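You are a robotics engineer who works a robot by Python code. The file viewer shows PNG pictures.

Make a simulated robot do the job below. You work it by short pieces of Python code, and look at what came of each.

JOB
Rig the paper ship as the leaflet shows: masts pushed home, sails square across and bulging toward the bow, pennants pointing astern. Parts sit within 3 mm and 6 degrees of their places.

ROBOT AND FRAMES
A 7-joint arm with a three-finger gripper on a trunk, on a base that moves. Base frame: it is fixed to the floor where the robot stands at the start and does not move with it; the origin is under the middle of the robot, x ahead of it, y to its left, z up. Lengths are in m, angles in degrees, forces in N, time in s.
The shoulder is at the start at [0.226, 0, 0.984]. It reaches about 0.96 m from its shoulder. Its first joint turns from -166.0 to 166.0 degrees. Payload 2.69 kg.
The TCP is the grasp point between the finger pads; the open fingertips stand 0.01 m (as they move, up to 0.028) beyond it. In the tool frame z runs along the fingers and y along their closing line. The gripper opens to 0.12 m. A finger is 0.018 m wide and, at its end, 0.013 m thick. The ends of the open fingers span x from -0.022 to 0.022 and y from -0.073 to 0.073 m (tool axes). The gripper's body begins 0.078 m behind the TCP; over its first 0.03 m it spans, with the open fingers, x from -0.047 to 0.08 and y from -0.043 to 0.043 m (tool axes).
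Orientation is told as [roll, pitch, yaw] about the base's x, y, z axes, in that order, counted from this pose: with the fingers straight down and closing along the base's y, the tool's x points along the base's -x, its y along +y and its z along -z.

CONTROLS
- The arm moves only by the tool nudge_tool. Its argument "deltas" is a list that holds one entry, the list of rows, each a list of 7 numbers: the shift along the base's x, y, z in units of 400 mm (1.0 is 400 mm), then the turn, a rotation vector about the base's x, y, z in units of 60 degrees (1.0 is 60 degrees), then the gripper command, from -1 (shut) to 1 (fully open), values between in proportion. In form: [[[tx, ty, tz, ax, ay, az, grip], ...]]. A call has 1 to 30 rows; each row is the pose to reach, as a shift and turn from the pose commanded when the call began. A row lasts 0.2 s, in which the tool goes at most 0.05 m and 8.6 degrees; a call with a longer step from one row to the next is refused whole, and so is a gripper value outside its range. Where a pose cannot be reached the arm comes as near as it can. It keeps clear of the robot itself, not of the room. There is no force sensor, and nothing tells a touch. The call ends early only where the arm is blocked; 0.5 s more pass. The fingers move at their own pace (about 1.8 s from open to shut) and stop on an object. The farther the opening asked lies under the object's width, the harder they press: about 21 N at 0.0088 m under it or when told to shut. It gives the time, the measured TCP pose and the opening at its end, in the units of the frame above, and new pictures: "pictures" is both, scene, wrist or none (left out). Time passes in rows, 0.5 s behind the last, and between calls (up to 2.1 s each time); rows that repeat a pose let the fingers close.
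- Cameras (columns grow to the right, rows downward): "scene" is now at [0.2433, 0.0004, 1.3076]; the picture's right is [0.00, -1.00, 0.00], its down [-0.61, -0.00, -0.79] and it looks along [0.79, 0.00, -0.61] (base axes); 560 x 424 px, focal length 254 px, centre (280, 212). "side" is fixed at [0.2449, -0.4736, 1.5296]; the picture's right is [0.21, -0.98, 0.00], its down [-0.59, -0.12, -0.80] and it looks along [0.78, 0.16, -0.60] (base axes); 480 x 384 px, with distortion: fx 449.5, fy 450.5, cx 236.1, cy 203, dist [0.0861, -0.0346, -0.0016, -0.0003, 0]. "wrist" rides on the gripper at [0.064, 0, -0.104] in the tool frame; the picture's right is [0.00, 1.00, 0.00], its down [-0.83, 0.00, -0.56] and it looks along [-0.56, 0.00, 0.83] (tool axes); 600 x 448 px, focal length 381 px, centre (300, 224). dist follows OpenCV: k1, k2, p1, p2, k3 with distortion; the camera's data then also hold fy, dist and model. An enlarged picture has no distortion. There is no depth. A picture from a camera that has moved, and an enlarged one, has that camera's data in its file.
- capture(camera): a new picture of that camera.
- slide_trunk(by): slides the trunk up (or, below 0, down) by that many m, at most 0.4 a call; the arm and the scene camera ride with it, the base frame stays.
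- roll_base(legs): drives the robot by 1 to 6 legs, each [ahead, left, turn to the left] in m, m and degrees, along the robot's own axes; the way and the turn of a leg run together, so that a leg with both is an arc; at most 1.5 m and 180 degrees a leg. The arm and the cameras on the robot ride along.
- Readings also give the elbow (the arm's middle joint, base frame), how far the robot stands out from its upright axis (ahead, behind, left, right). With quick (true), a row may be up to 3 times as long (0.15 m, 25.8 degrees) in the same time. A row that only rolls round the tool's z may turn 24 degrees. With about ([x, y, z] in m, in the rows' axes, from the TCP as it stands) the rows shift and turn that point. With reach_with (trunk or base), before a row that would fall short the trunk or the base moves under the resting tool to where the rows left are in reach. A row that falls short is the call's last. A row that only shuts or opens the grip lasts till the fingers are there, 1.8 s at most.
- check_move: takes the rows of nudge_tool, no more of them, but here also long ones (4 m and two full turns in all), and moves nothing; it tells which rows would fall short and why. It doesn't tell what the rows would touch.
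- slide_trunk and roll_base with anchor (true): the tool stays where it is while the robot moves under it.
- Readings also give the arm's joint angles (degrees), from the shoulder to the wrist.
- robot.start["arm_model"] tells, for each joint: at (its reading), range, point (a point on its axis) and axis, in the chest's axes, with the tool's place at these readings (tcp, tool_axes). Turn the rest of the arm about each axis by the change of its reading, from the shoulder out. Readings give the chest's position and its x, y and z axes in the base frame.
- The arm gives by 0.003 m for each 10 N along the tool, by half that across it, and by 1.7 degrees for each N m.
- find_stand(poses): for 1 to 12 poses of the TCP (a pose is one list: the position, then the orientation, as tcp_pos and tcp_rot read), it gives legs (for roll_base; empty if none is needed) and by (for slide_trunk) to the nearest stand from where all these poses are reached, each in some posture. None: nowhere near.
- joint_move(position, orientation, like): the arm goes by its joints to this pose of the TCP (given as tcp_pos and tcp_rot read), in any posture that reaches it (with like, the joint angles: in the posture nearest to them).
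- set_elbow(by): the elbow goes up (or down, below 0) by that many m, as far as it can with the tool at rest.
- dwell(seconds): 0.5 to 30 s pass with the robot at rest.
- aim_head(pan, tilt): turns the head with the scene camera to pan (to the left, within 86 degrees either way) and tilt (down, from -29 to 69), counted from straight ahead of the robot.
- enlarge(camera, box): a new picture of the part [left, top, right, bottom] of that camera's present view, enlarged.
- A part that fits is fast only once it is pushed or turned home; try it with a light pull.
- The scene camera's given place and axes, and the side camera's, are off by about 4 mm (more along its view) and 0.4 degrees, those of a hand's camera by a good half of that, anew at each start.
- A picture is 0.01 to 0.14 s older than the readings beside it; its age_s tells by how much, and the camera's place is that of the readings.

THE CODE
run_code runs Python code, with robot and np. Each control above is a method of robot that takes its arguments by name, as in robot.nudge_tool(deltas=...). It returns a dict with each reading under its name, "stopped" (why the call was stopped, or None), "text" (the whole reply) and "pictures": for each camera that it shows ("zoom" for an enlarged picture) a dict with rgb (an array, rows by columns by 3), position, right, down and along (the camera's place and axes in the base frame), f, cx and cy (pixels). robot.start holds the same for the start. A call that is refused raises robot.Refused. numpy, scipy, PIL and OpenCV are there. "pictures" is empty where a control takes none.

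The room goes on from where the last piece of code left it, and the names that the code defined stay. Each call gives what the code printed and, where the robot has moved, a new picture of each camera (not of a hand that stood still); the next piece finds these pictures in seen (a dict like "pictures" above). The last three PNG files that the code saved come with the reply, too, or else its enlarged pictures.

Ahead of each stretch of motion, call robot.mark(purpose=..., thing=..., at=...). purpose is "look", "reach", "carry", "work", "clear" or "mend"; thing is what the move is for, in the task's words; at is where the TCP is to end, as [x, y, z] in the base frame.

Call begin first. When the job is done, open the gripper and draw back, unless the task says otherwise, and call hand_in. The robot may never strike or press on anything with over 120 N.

Request:
begin()

```text
The code runs in /workdir/runs/start0.
clock: 0.0
tcp_pos: [0.4463, -0.2265, 1.0546]
tcp_rot: [0.0, 0.0, 0.0]
width: 0.12
joint angles: [-25.6, 117.8, 53.3, 116.4, 47.4, 105.5, 73.7]
elbow: [0.5137, 0.1079, 1.1688]
trunk travel left (down, up): [-0.561, 0.052]
robot x, y, heading: [-0.0013, -0.0017, 0.0]
stands out: [0.591, 0.306, 0.306, 0.308]
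chest position: [0.1256, 0.0002, 0.9835]
chest axes: [[1.0, 0.0, 0.0], [0.0, 1.0, 0.0], [0.0, 0.0, 1.0]]
head pan, tilt: [0.2, 37.9]
at 0 s; pictures: scene, wrist, side
```

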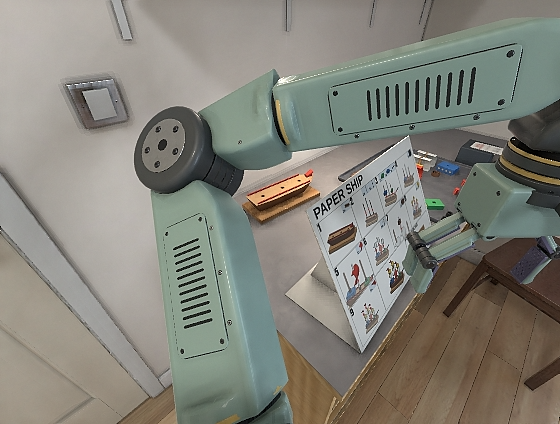

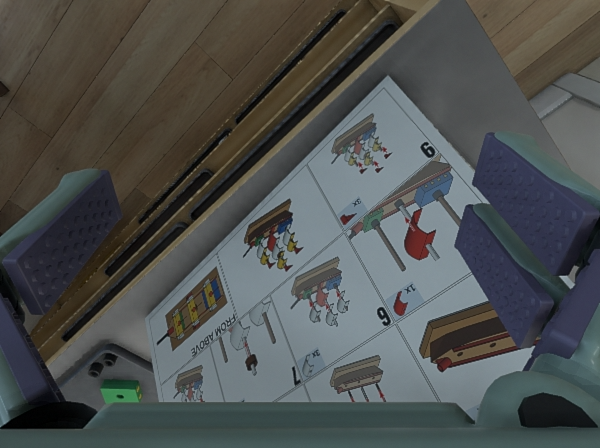

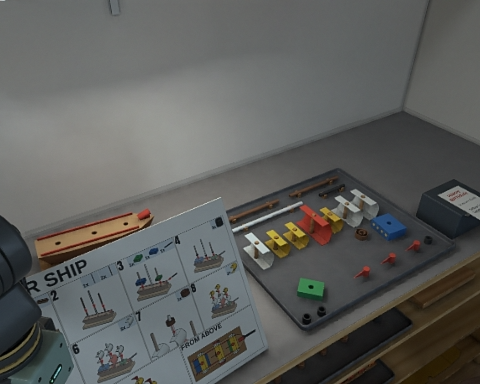

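```python
from PIL import Image
import json
print(robot.start.keys())
print(robot.start['arm_model'])
print(robot.start['text'] if 'text' in robot.start else '')
def sv(p,name,scale=1):
    im=Image.fromarray(p['rgb'].astype('uint8'))
    if scale!=1: im=im.resize((int(im.width*scale),int(im.height*scale)),Image.LANCZOS)
    im.save(name)
def zoom(cam,box,name=None):
    r=robot.enlarge(camera=cam,box=box)
    p=r['pictures']['zoom']
    if name: sv(p,name)
    return p
z1=zoom('scene',[295,130,445,360],'a.png')
z2=zoom('side',[0,190,280,384],'b.png')
z3=zoom('side',[220,150,470,345],'c.png')
print({k:v for k,v in z1.items() if k!='rgb'}, z1['rgb'].shape)
```

```text
dict_keys(['stopped', 'text', 'clock', 'tcp_pos', 'tcp_rot', 'width', 'joint angles', 'elbow', 'trunk travel left (down, up)', 'robot x, y, heading', 'stands out', 'chest position', 'chest axes', 'head pan, tilt', 'pictures', 'arm_model'])
{'at': [-25.56, 117.78, 53.26, 116.41, 47.36, 105.46, 73.71], 'range': [[-164.0, 164.0], [-66.0, 124.0], [-147.0, 147.0], [2.0, 147.0], [-164.0, 164.0], [-115.0, 115.0], [-172.0, 172.0]], 'point': [[0.1, 0.0, 0.1], [0.1, 0.0, 0.0], [0.1862, 0.0412, 0.0503], [0.3907, 0.1077, 0.1865], [0.3862, -0.0001, 0.2402], [0.32, -0.2265, 0.3055], [0.32, -0.2265, 0.2355]], 'axis': [[0.0, 0.0, -1.0], [0.4314, -0.9022, 0.0], [0.7982, 0.3817, 0.4661], [0.595, -0.3785, -0.709], [-0.2706, -0.925, 0.2667], [0.9598, -0.2808, 0.0], [-0.0001, -0.0001, -1.0]], 'slides': [False, False, False, False, False, False, False], 'tcp': [0.3199, -0.2265, 0.0701], 'tool_axes': [[-1.0, 0.0002, 0.0001], [0.0002, 1.0, -0.0001], [-0.0001, -0.0001, -1.0]]}
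clock: 0.0
tcp_pos: [0.4463, -0.2265, 1.0546]
tcp_rot: [0.0, 0.0, 0.0]
width: 0.12
joint angles: [-25.6, 117.8, 53.3, 116.4, 47.4, 105.5, 73.7]
elbow: [0.5137, 0.1079, 1.1688]
trunk travel left (down, up): [-0.561, 0.052]
robot x, y, heading: [-0.0013, -0.0017, 0.0]
stands out: [0.591, 0.306, 0.306, 0.308]
chest position: [0.1256, 0.0002, 0.9835]
chest axes: [[1.0, 0.0, 0.0], [0.0, 1.0, 0.0], [0.0, 0.0, 1.0]]
head pan, tilt: [0.2, 37.9]
{'position': array([2.4330e-01, 4.0000e-04, 1.3076e+00]), 'right': array([ 0.0039, -1.    ,  0.    ]), 'down': array([-0.6142, -0.0024, -0.7892]), 'along': array([ 0.7892,  0.0031, -0.6142]), 'f': 468.9, 'cx': 114.1, 'cy': 151.2, 'age_s': 0.033} (424, 560, 3)
at 0 s; pictures: a.png, b.png, c.png
```

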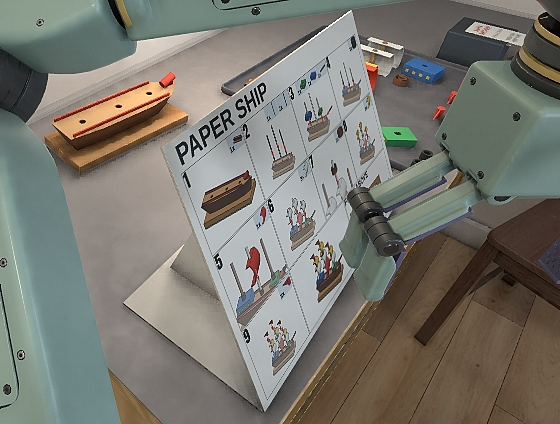

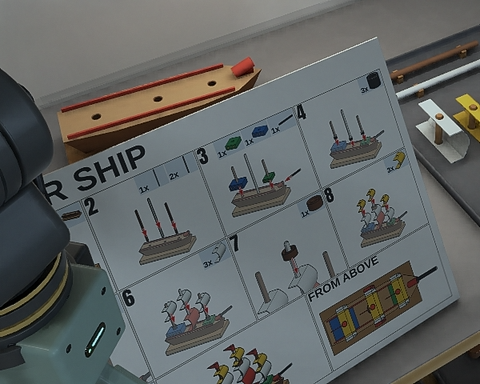

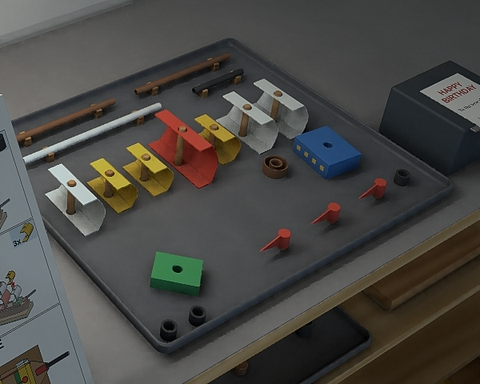

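```python
def zs(cam,box,name,scale=2):
    p=zoom(cam,box); sv(p,name,scale); return p
zs('side',[45,260,135,335],'a.png');zs('side',[108,243,198,318],'b.png');zs('side',[165,218,250,290],'c.png')
```

```text
at 0 s; pictures: a.png, b.png, c.png
```

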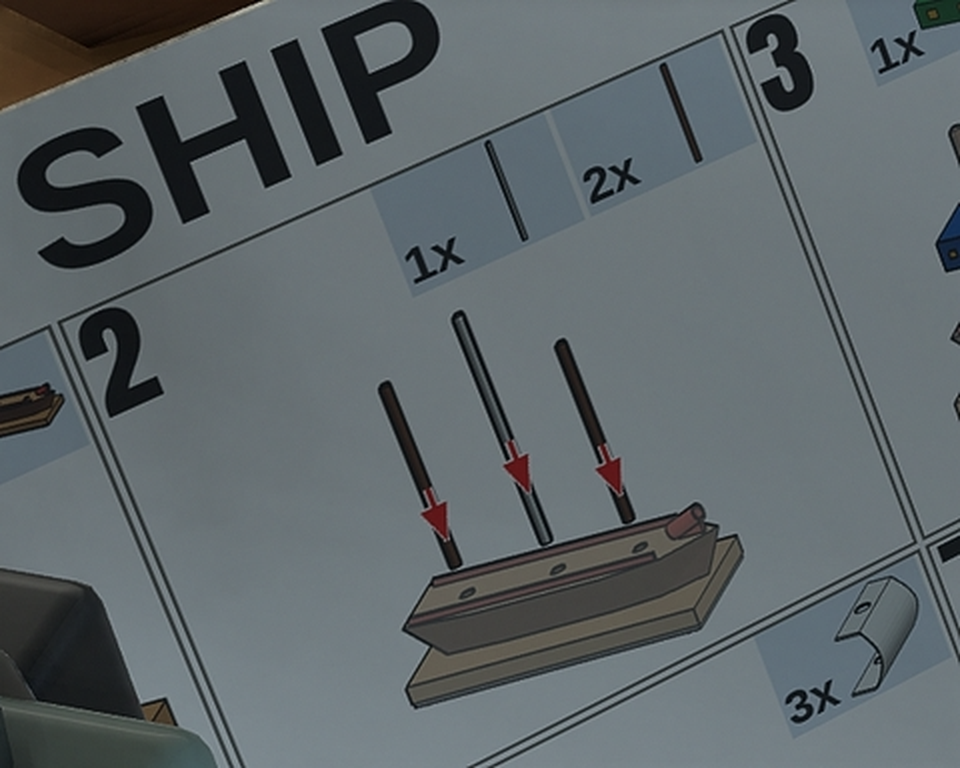

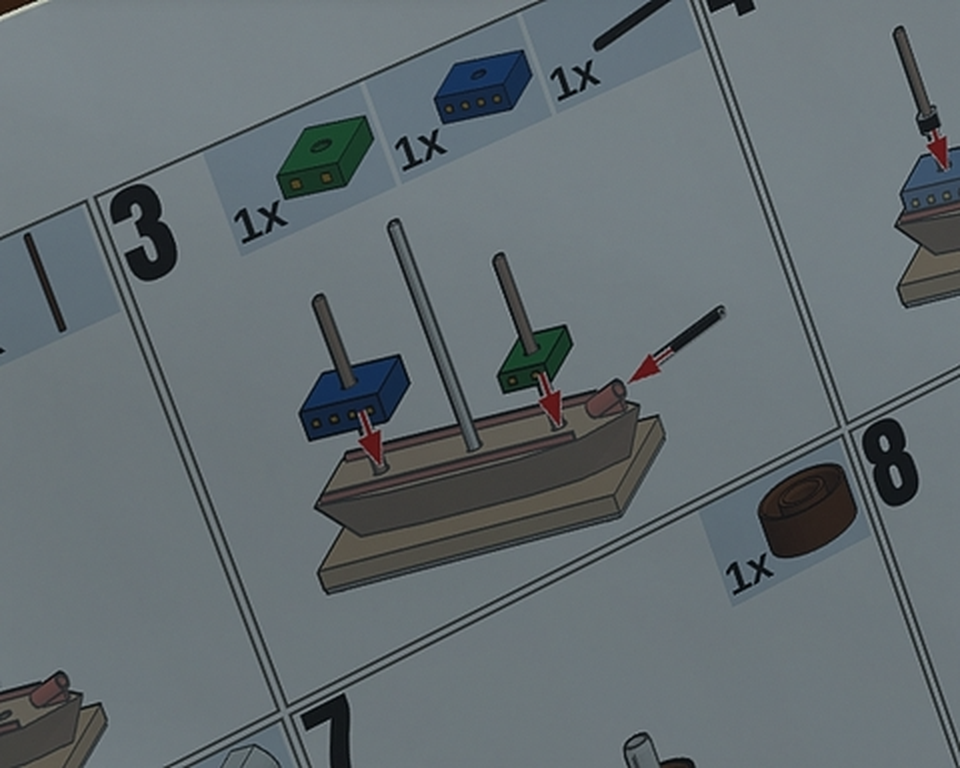

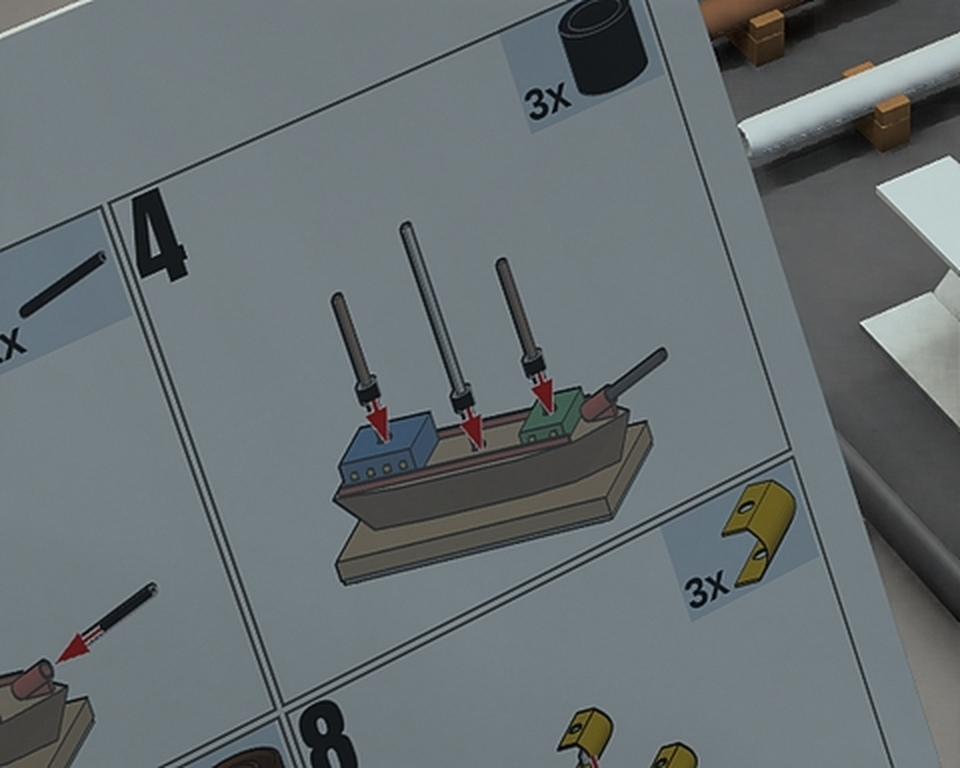

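```python
zs('side',[65,310,155,384],'a.png');zs('side',[125,295,205,365],'b.png');zs('side',[180,258,260,330],'c.png')
```

```text
at 0 s; pictures: a.png, b.png, c.png
```

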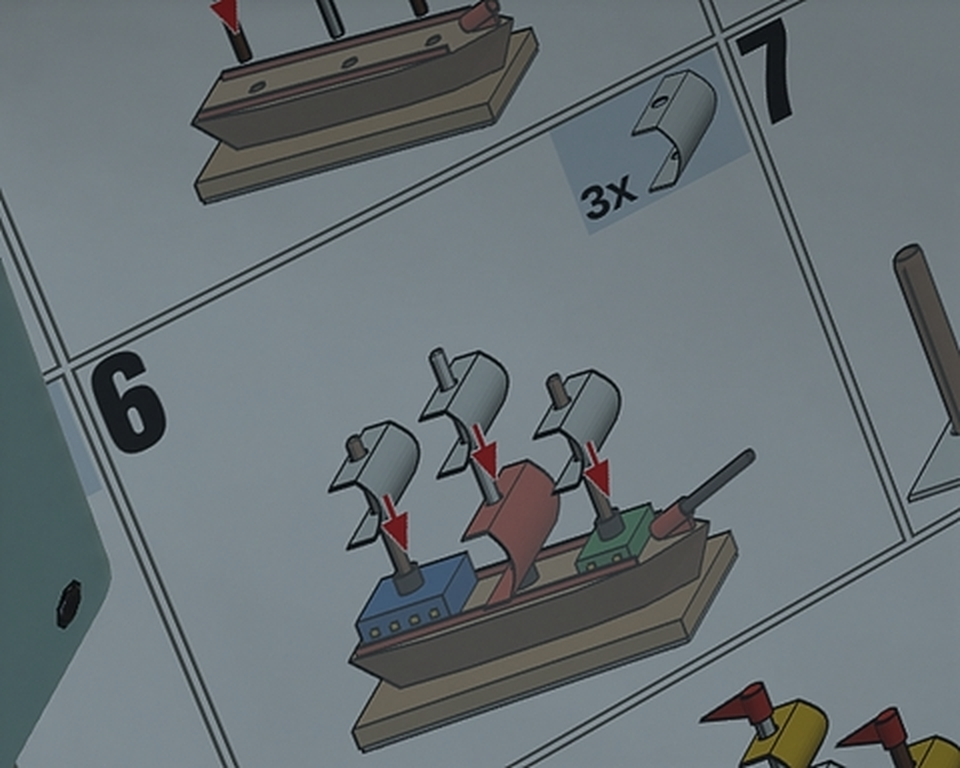

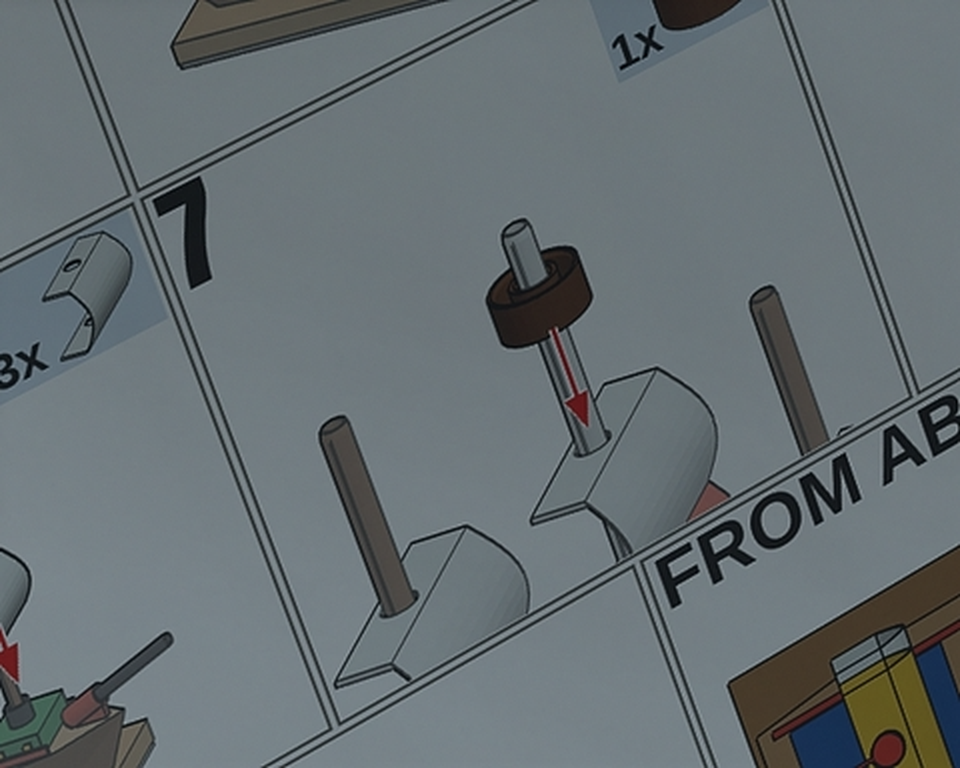

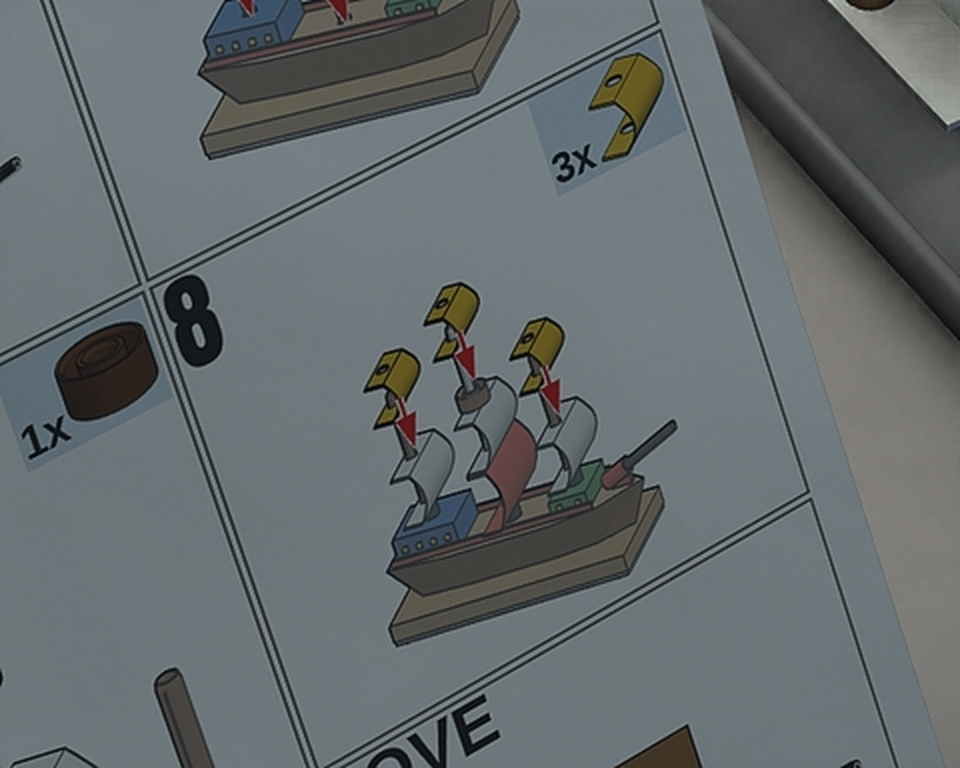

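```python
zs('side',[175,312,270,384],'a.png');zs('wrist',[350,150,500,320],'b.png');zs('wrist',[300,80,450,240],'c.png')
```

```text
at 0 s; pictures: a.png, b.png, c.png
```

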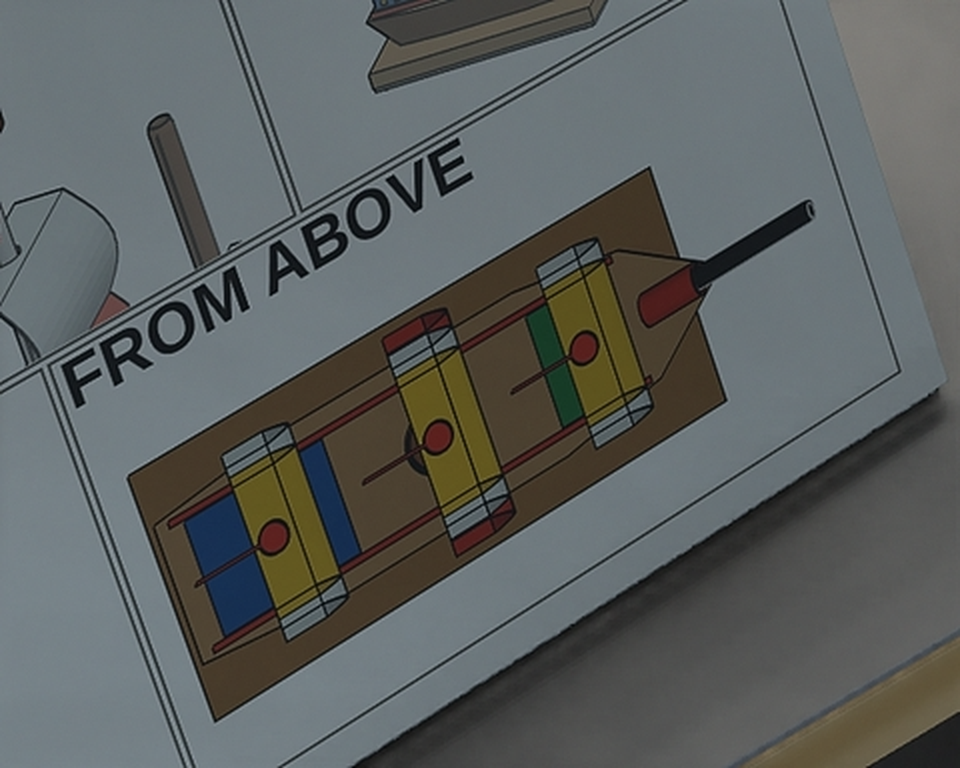

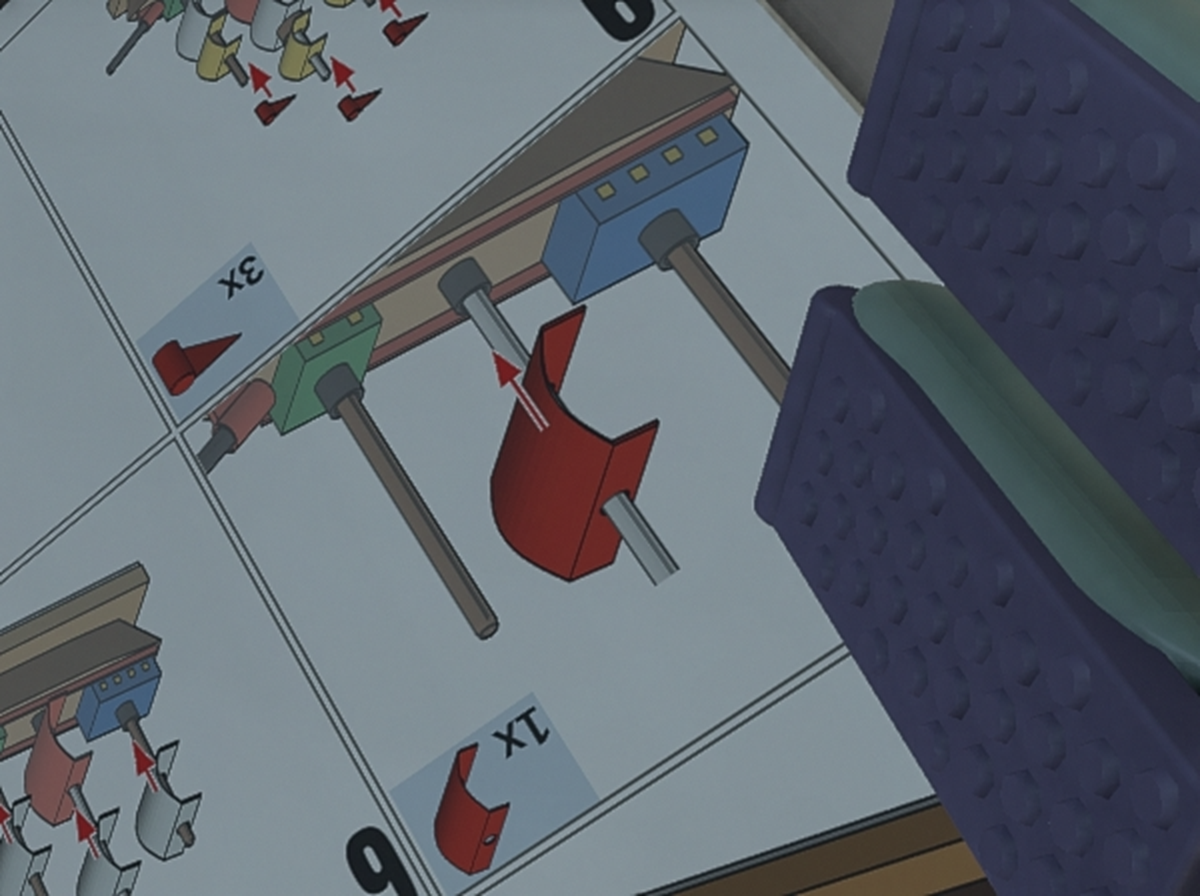

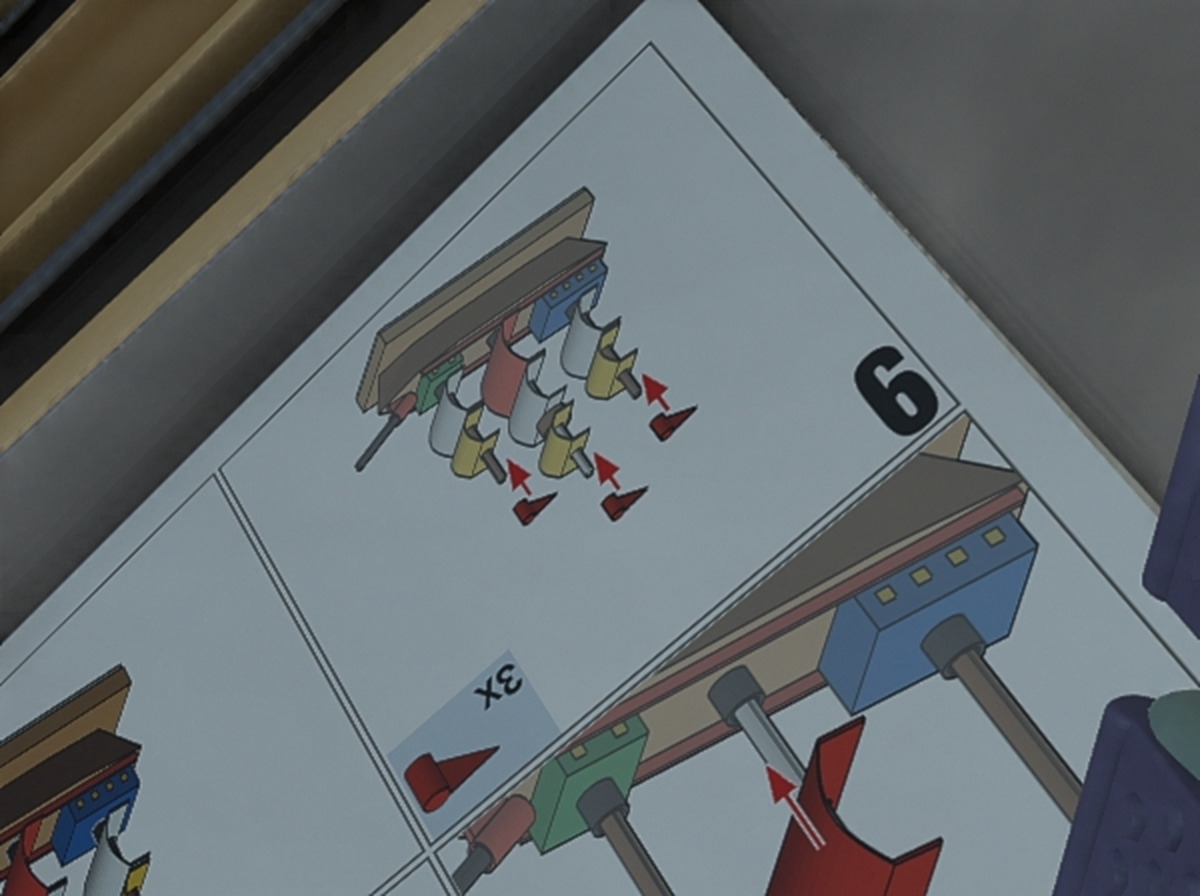

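```python
zs('wrist',[215,170,335,290],'a.png');zs('wrist',[145,250,245,370],'b.png');zs('wrist',[270,230,400,370],'c.png')
```

```text
at 0 s; pictures: a.png, b.png, c.png
```

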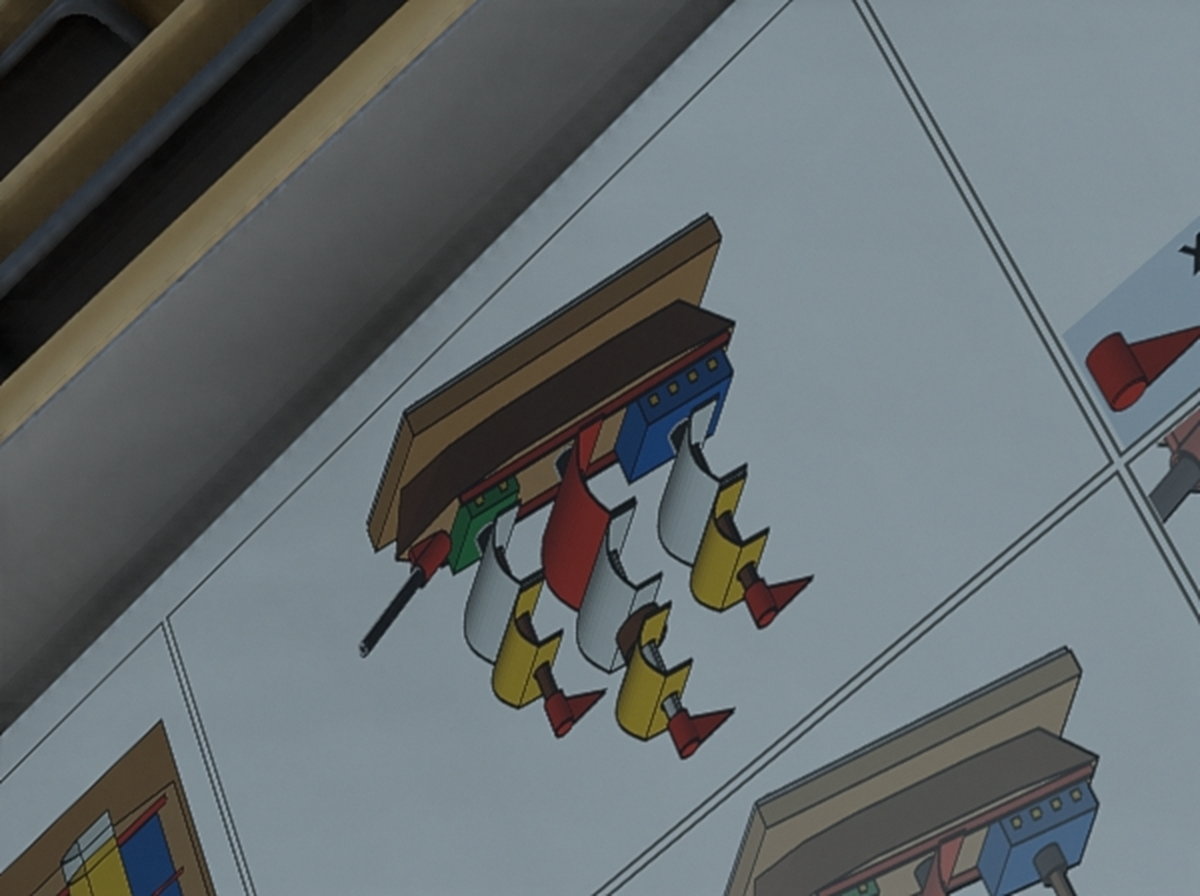

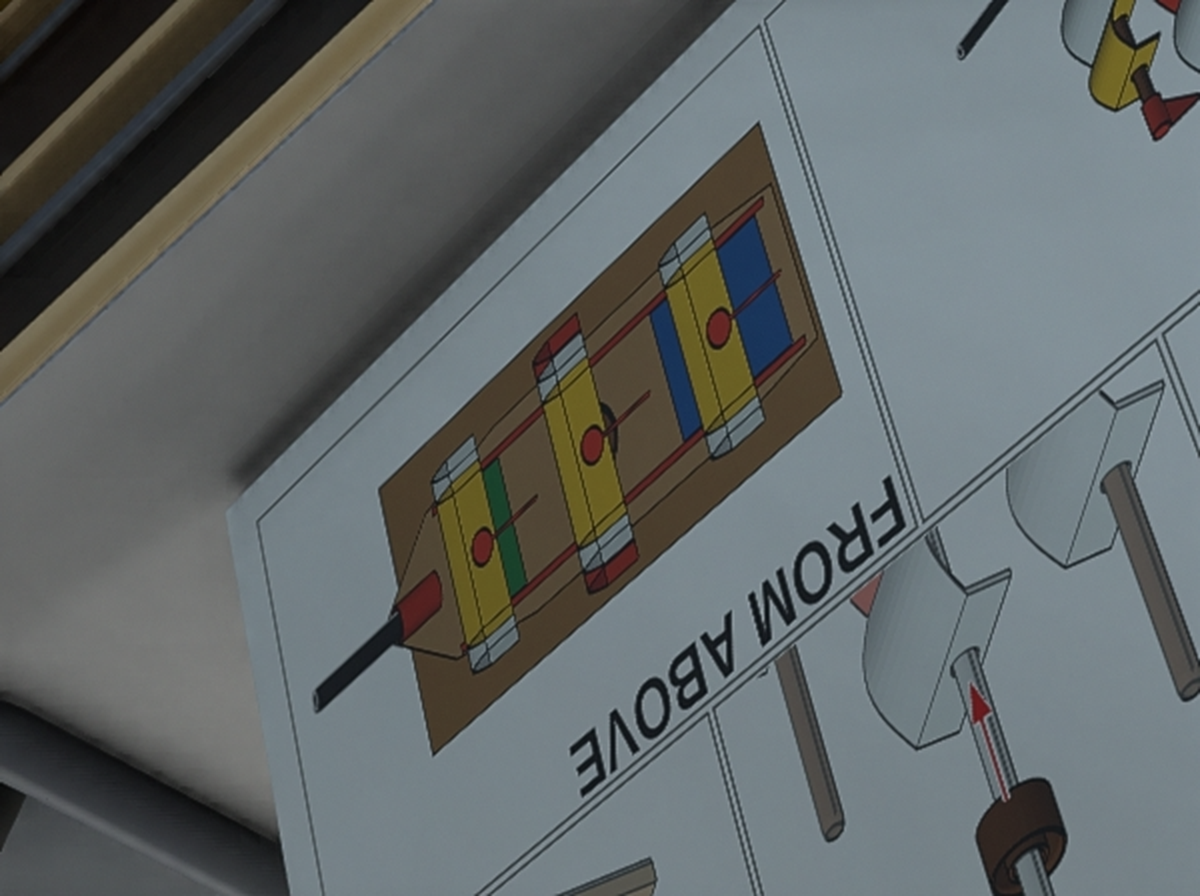

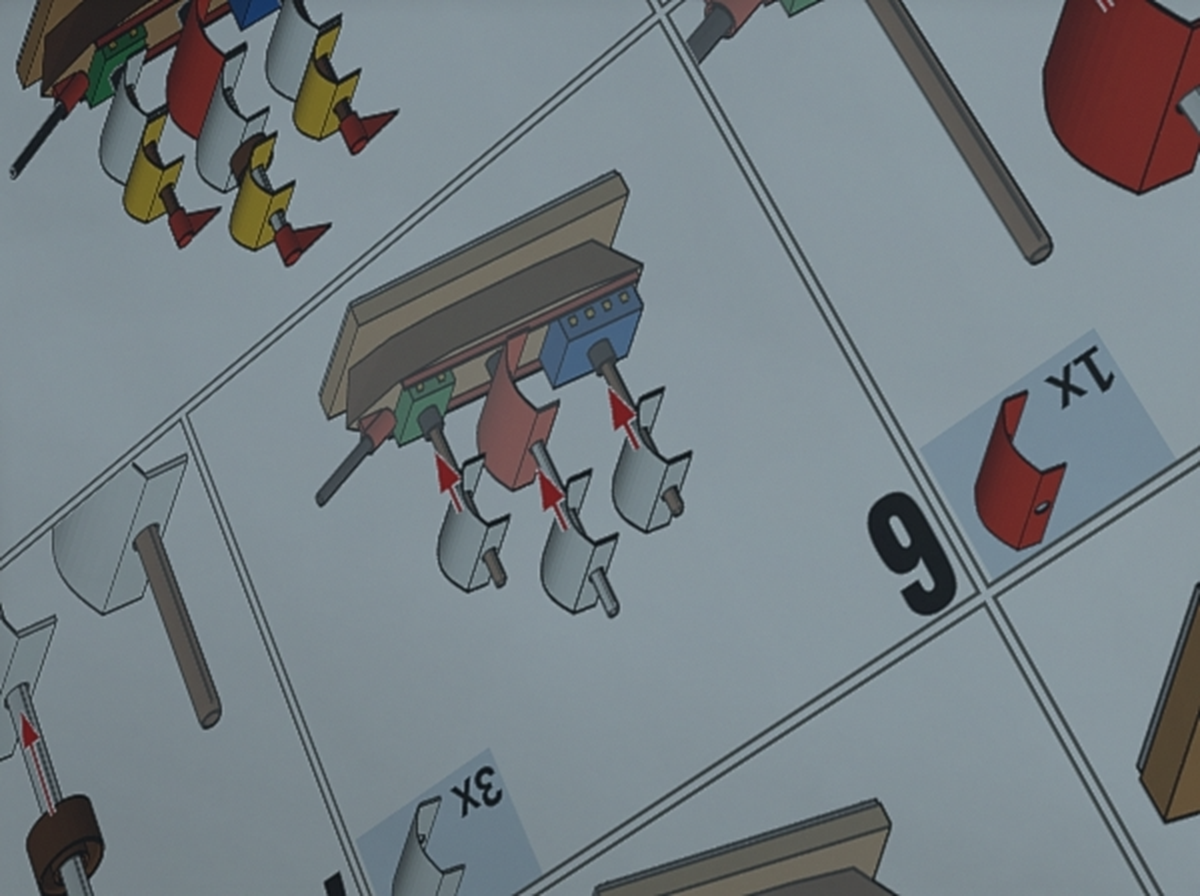

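```python
Z={}
Z['side_hull']=zs('side',[28,180,163,288],'a.png')
Z['scene_hull']=zs('scene',[235,155,335,231],'b.png')
Z['scene_1']=zs('scene',[305,195,385,265],'c.png')
for k in Z: print(k,{a:b for a,b in Z[k].items() if a!='rgb'})
for k,v in robot.start['pictures'].items(): print(k,{a:b for a,b in v.items() if a!='rgb'})
```

```text
side_hull {'position': array([ 0.2449, -0.4736,  1.5296]), 'right': array([ 0.2053, -0.9787,  0.    ]), 'down': array([-0.5851, -0.1227, -0.8016]), 'along': array([ 0.7846,  0.1646, -0.5978]), 'f': 1608.5, 'cx': 736.2, 'cy': 81.7, 'age_s': 0.029}
scene_hull {'position': array([2.4330e-01, 4.0000e-04, 1.3076e+00]), 'right': array([ 0.0039, -1.    ,  0.    ]), 'down': array([-0.6142, -0.0024, -0.7892]), 'along': array([ 0.7892,  0.0031, -0.6142]), 'f': 1418.9, 'cx': 252.1, 'cy': 318.0, 'age_s': 0.033}
scene_1 {'position': array([2.4330e-01, 4.0000e-04, 1.3076e+00]), 'right': array([ 0.0039, -1.    ,  0.    ]), 'down': array([-0.6142, -0.0024, -0.7892]), 'along': array([ 0.7892,  0.0031, -0.6142]), 'f': 1540.5, 'cx': -113.7, 'cy': 103.0, 'age_s': 0.033}
scene {'position': array([2.4330e-01, 4.0000e-04, 1.3076e+00]), 'right': array([ 0.0039, -1.    ,  0.    ]), 'down': array([-0.6142, -0.0024, -0.7892]), 'along': array([ 0.7892,  0.0031, -0.6142]), 'f': 254.3, 'cx': 280.0, 'cy': 212.0, 'age_s': 0.033}
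wrist {'position': array([ 0.3816, -0.2272,  1.1571]), 'right': array([-4.e-03,  1.e+00,  5.e-04]), 'down': array([0.8317, 0.0031, 0.5554]), 'along': array([ 0.5553,  0.0026, -0.8316]), 'f': 381.2, 'cx': 300.0, 'cy': 224.0, 'age_s': 0.039}
side {'position': array([ 0.2449, -0.4736,  1.5296]), 'right': array([ 0.2053, -0.9787,  0.    ]), 'down': array([-0.5851, -0.1227, -0.8016]), 'along': array([ 0.7846,  0.1646, -0.5978]), 'f': 449.5, 'cx': 236.1, 'cy': 203.0, 'fy': 450.5, 'dist': array([ 0.0861, -0.0346, -0.0016, -0.0003,  0.    ]), 'model': 'radial', 'age_s': 0.029}
at 0 s; pictures: a.png, b.png, c.png
```

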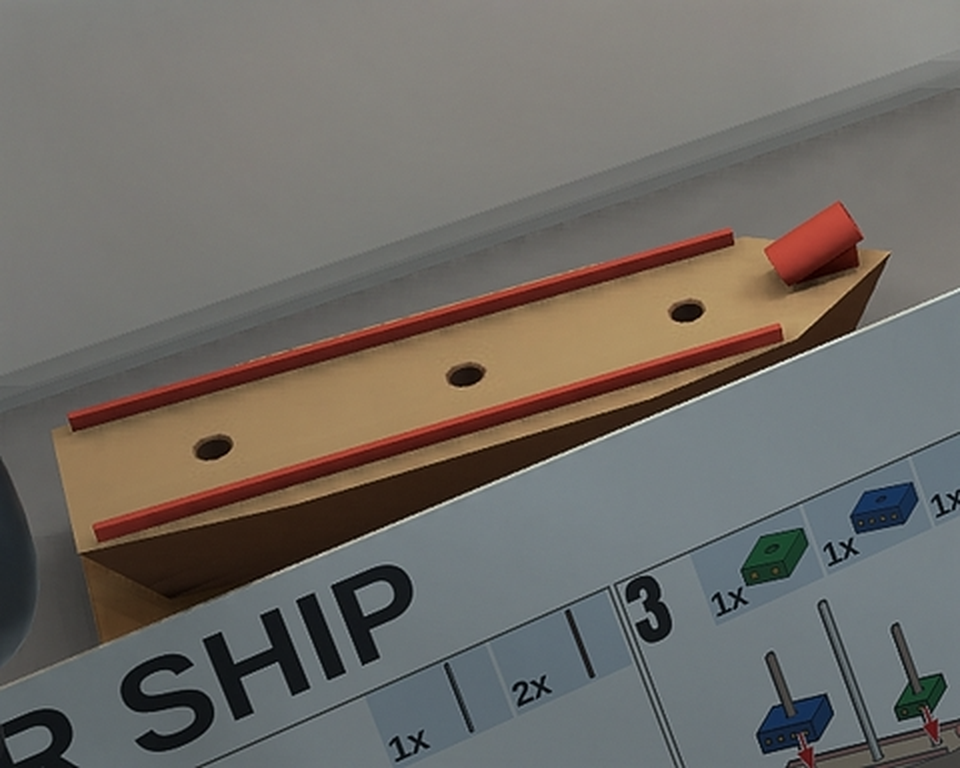

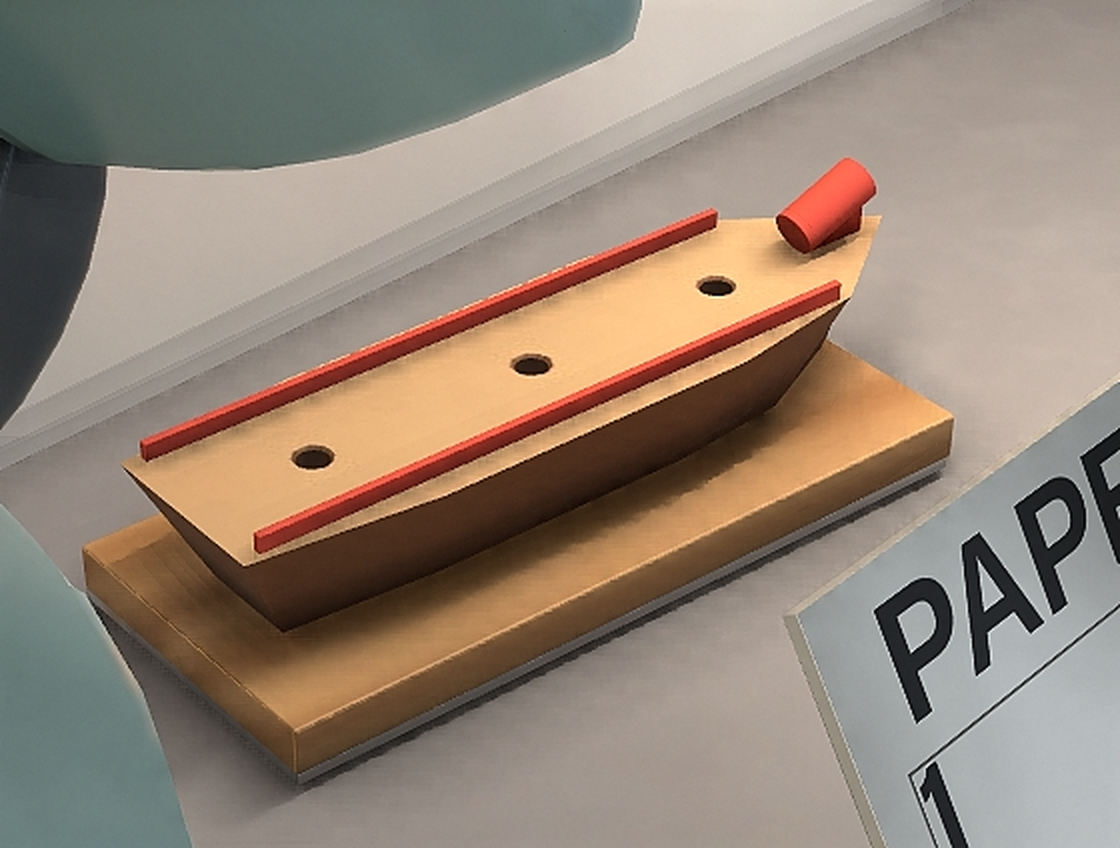

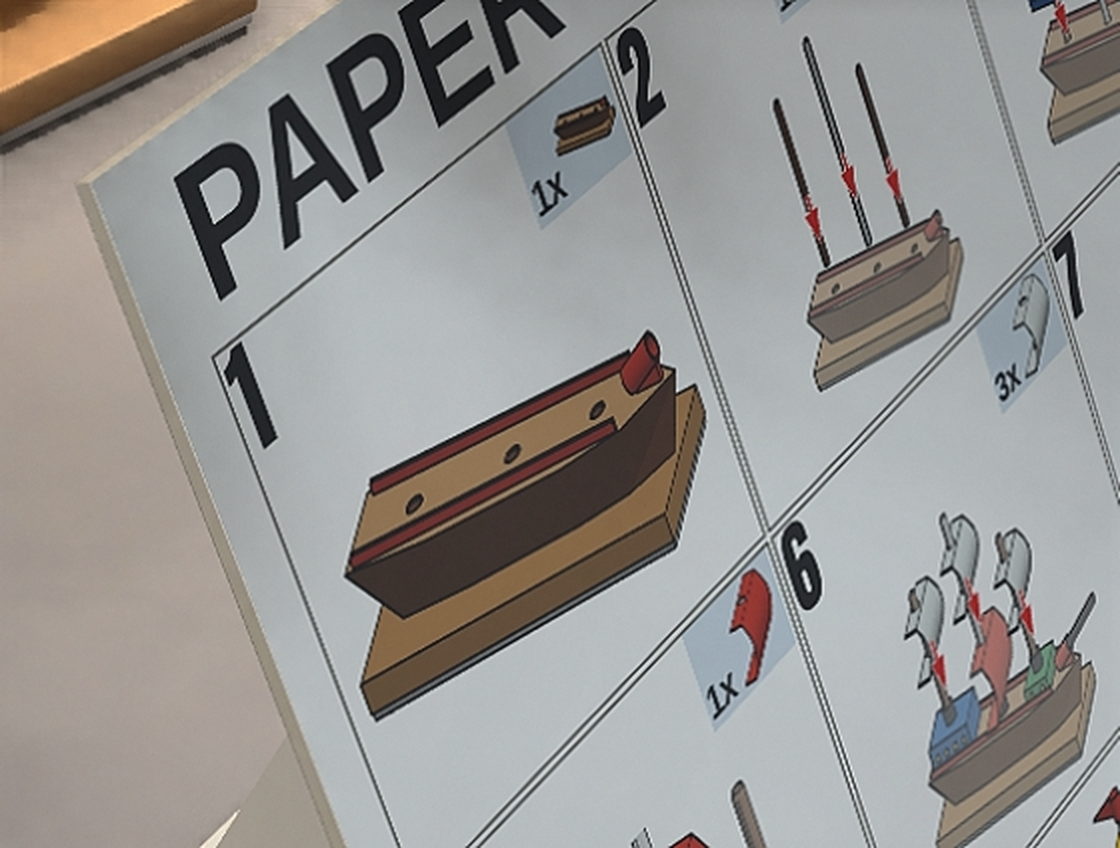

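```python
Z['side_t1']=zs('side',[222,190,332,278],'a.png')
Z['side_t2']=zs('side',[280,160,400,256],'b.png')
Z['side_t3']=zs('side',[335,200,445,288],'c.png')
```

```text
at 0 s; pictures: a.png, b.png, c.png
```

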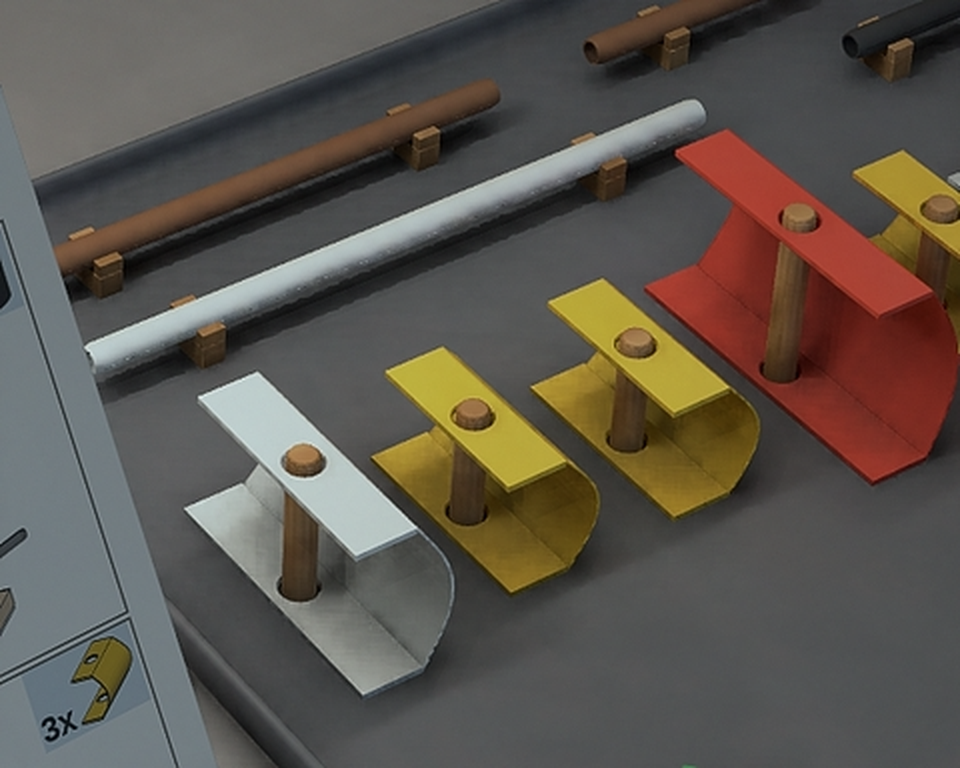

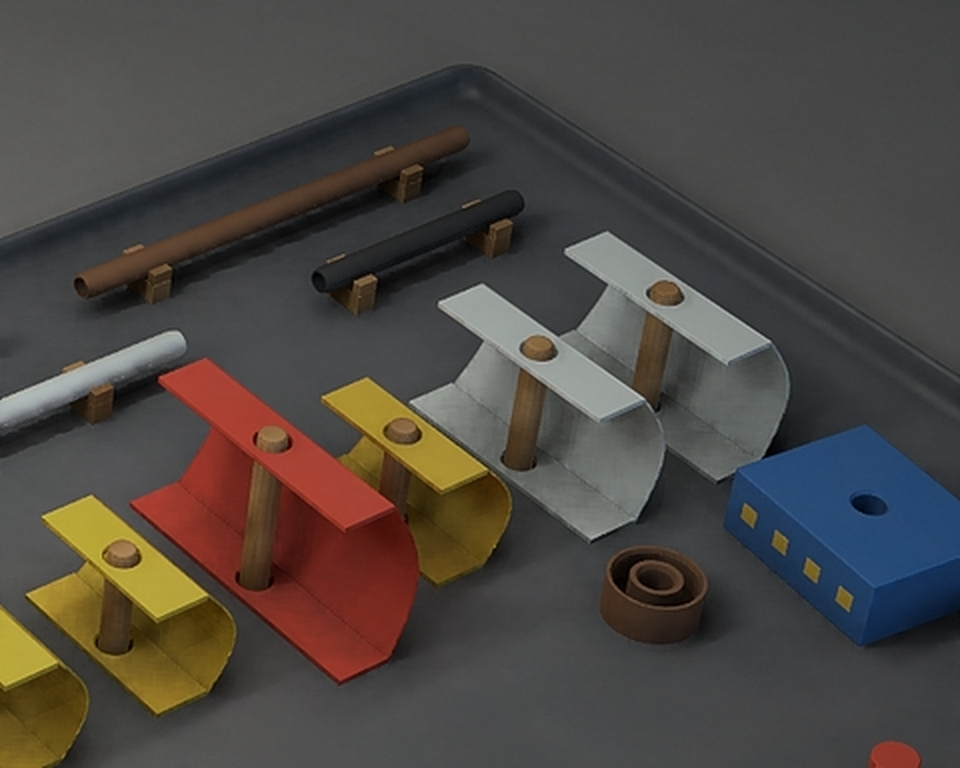

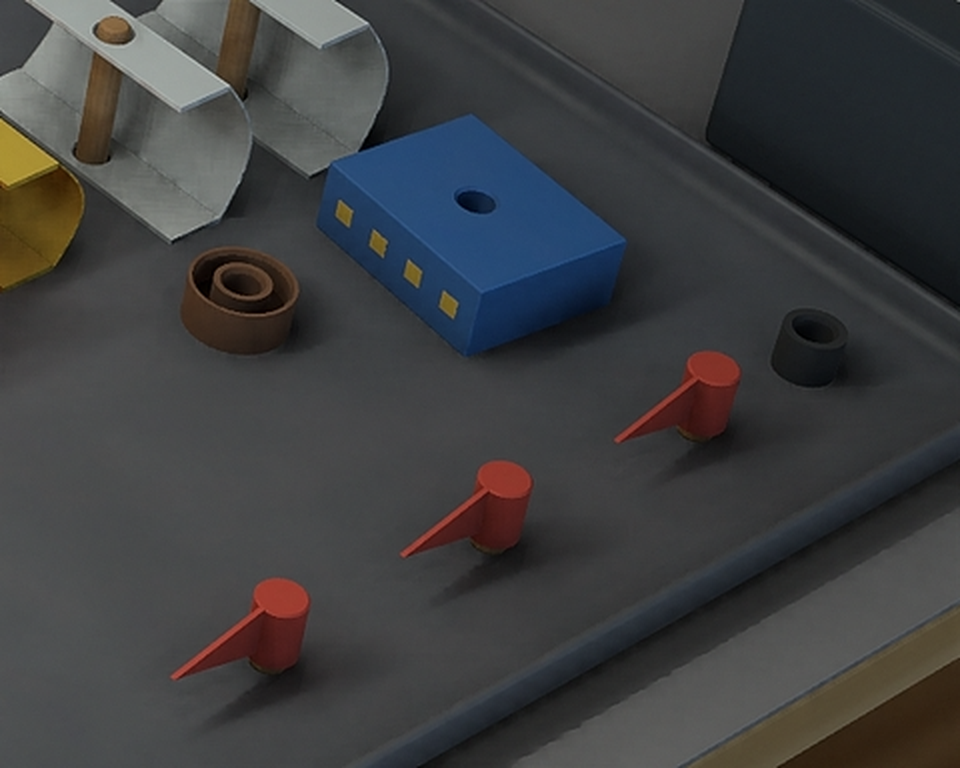

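```python
np.set_printoptions(precision=4,suppress=True,linewidth=150)
def ray(p,uv,s=2):
    # uv in the picture scaled by s
    u=(uv[0]+0.5)/s-0.5; v=(uv[1]+0.5)/s-0.5
    u=uv[0]/s; v=uv[1]/s
    d=np.array(p['along'])+np.array(p['right'])*(u-p['cx'])/p['f']+np.array(p['down'])*(v-p['cy'])/p['f']
    return np.array(p['position'],float), d/np.linalg.norm(d)
def tri(*rays):
    A=np.zeros((3,3));b=np.zeros(3)
    for o,d in rays:
        M=np.eye(3)-np.outer(d,d);A+=M;b+=M@o
    x=np.linalg.solve(A,b)
    res=[np.linalg.norm(np.cross(x-o,d)) for o,d in rays]
    return x,np.array(res)
def onz(r,z):
    o,d=r; return o+d*(z-o[2])/d[2]
def proj(p,X,s=2):
    d=np.array(X)-p['position']; z=d@p['along']
    return np.array([(d@p['right'])/z*p['f']+p['cx'],(d@p['down'])/z*p['f']+p['cy']])*s
for n,a,b in [('aft',(213,447),(313,457)),('mid',(466,375),(531,364)),('fore',(687,311),(716,286)),('bow',(890,252),(881,216)),('sternR',(78,552),(245,566)),('sternL',(52,431),(122,464))]:
    print(n,*tri(ray(Z['side_hull'],a),ray(Z['scene_hull'],b)))
Z['scene_t']=zs('scene',[400,140,490,230],'a.png')
Z['side_t4']=zs('side',[275,260,365,335],'b.png')
Z['side_all']=zs('side',[0,0,480,384],'c.png')
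```

```text
aft [0.8883 0.0558 0.869 ] [0.0012 0.0012]
mid [ 0.9366 -0.0042  0.8684] [0.001 0.001]
fore [ 0.9808 -0.0599  0.8682] [0.0011 0.0011]
bow [ 1.0232 -0.1136  0.8684] [0.0012 0.0012]
sternR [0.8372 0.0706 0.8697] [0.0012 0.0012]
sternL [0.8845 0.1078 0.8693] [0.0013 0.0013]
at 0 s; pictures: a.png, b.png, c.png
```

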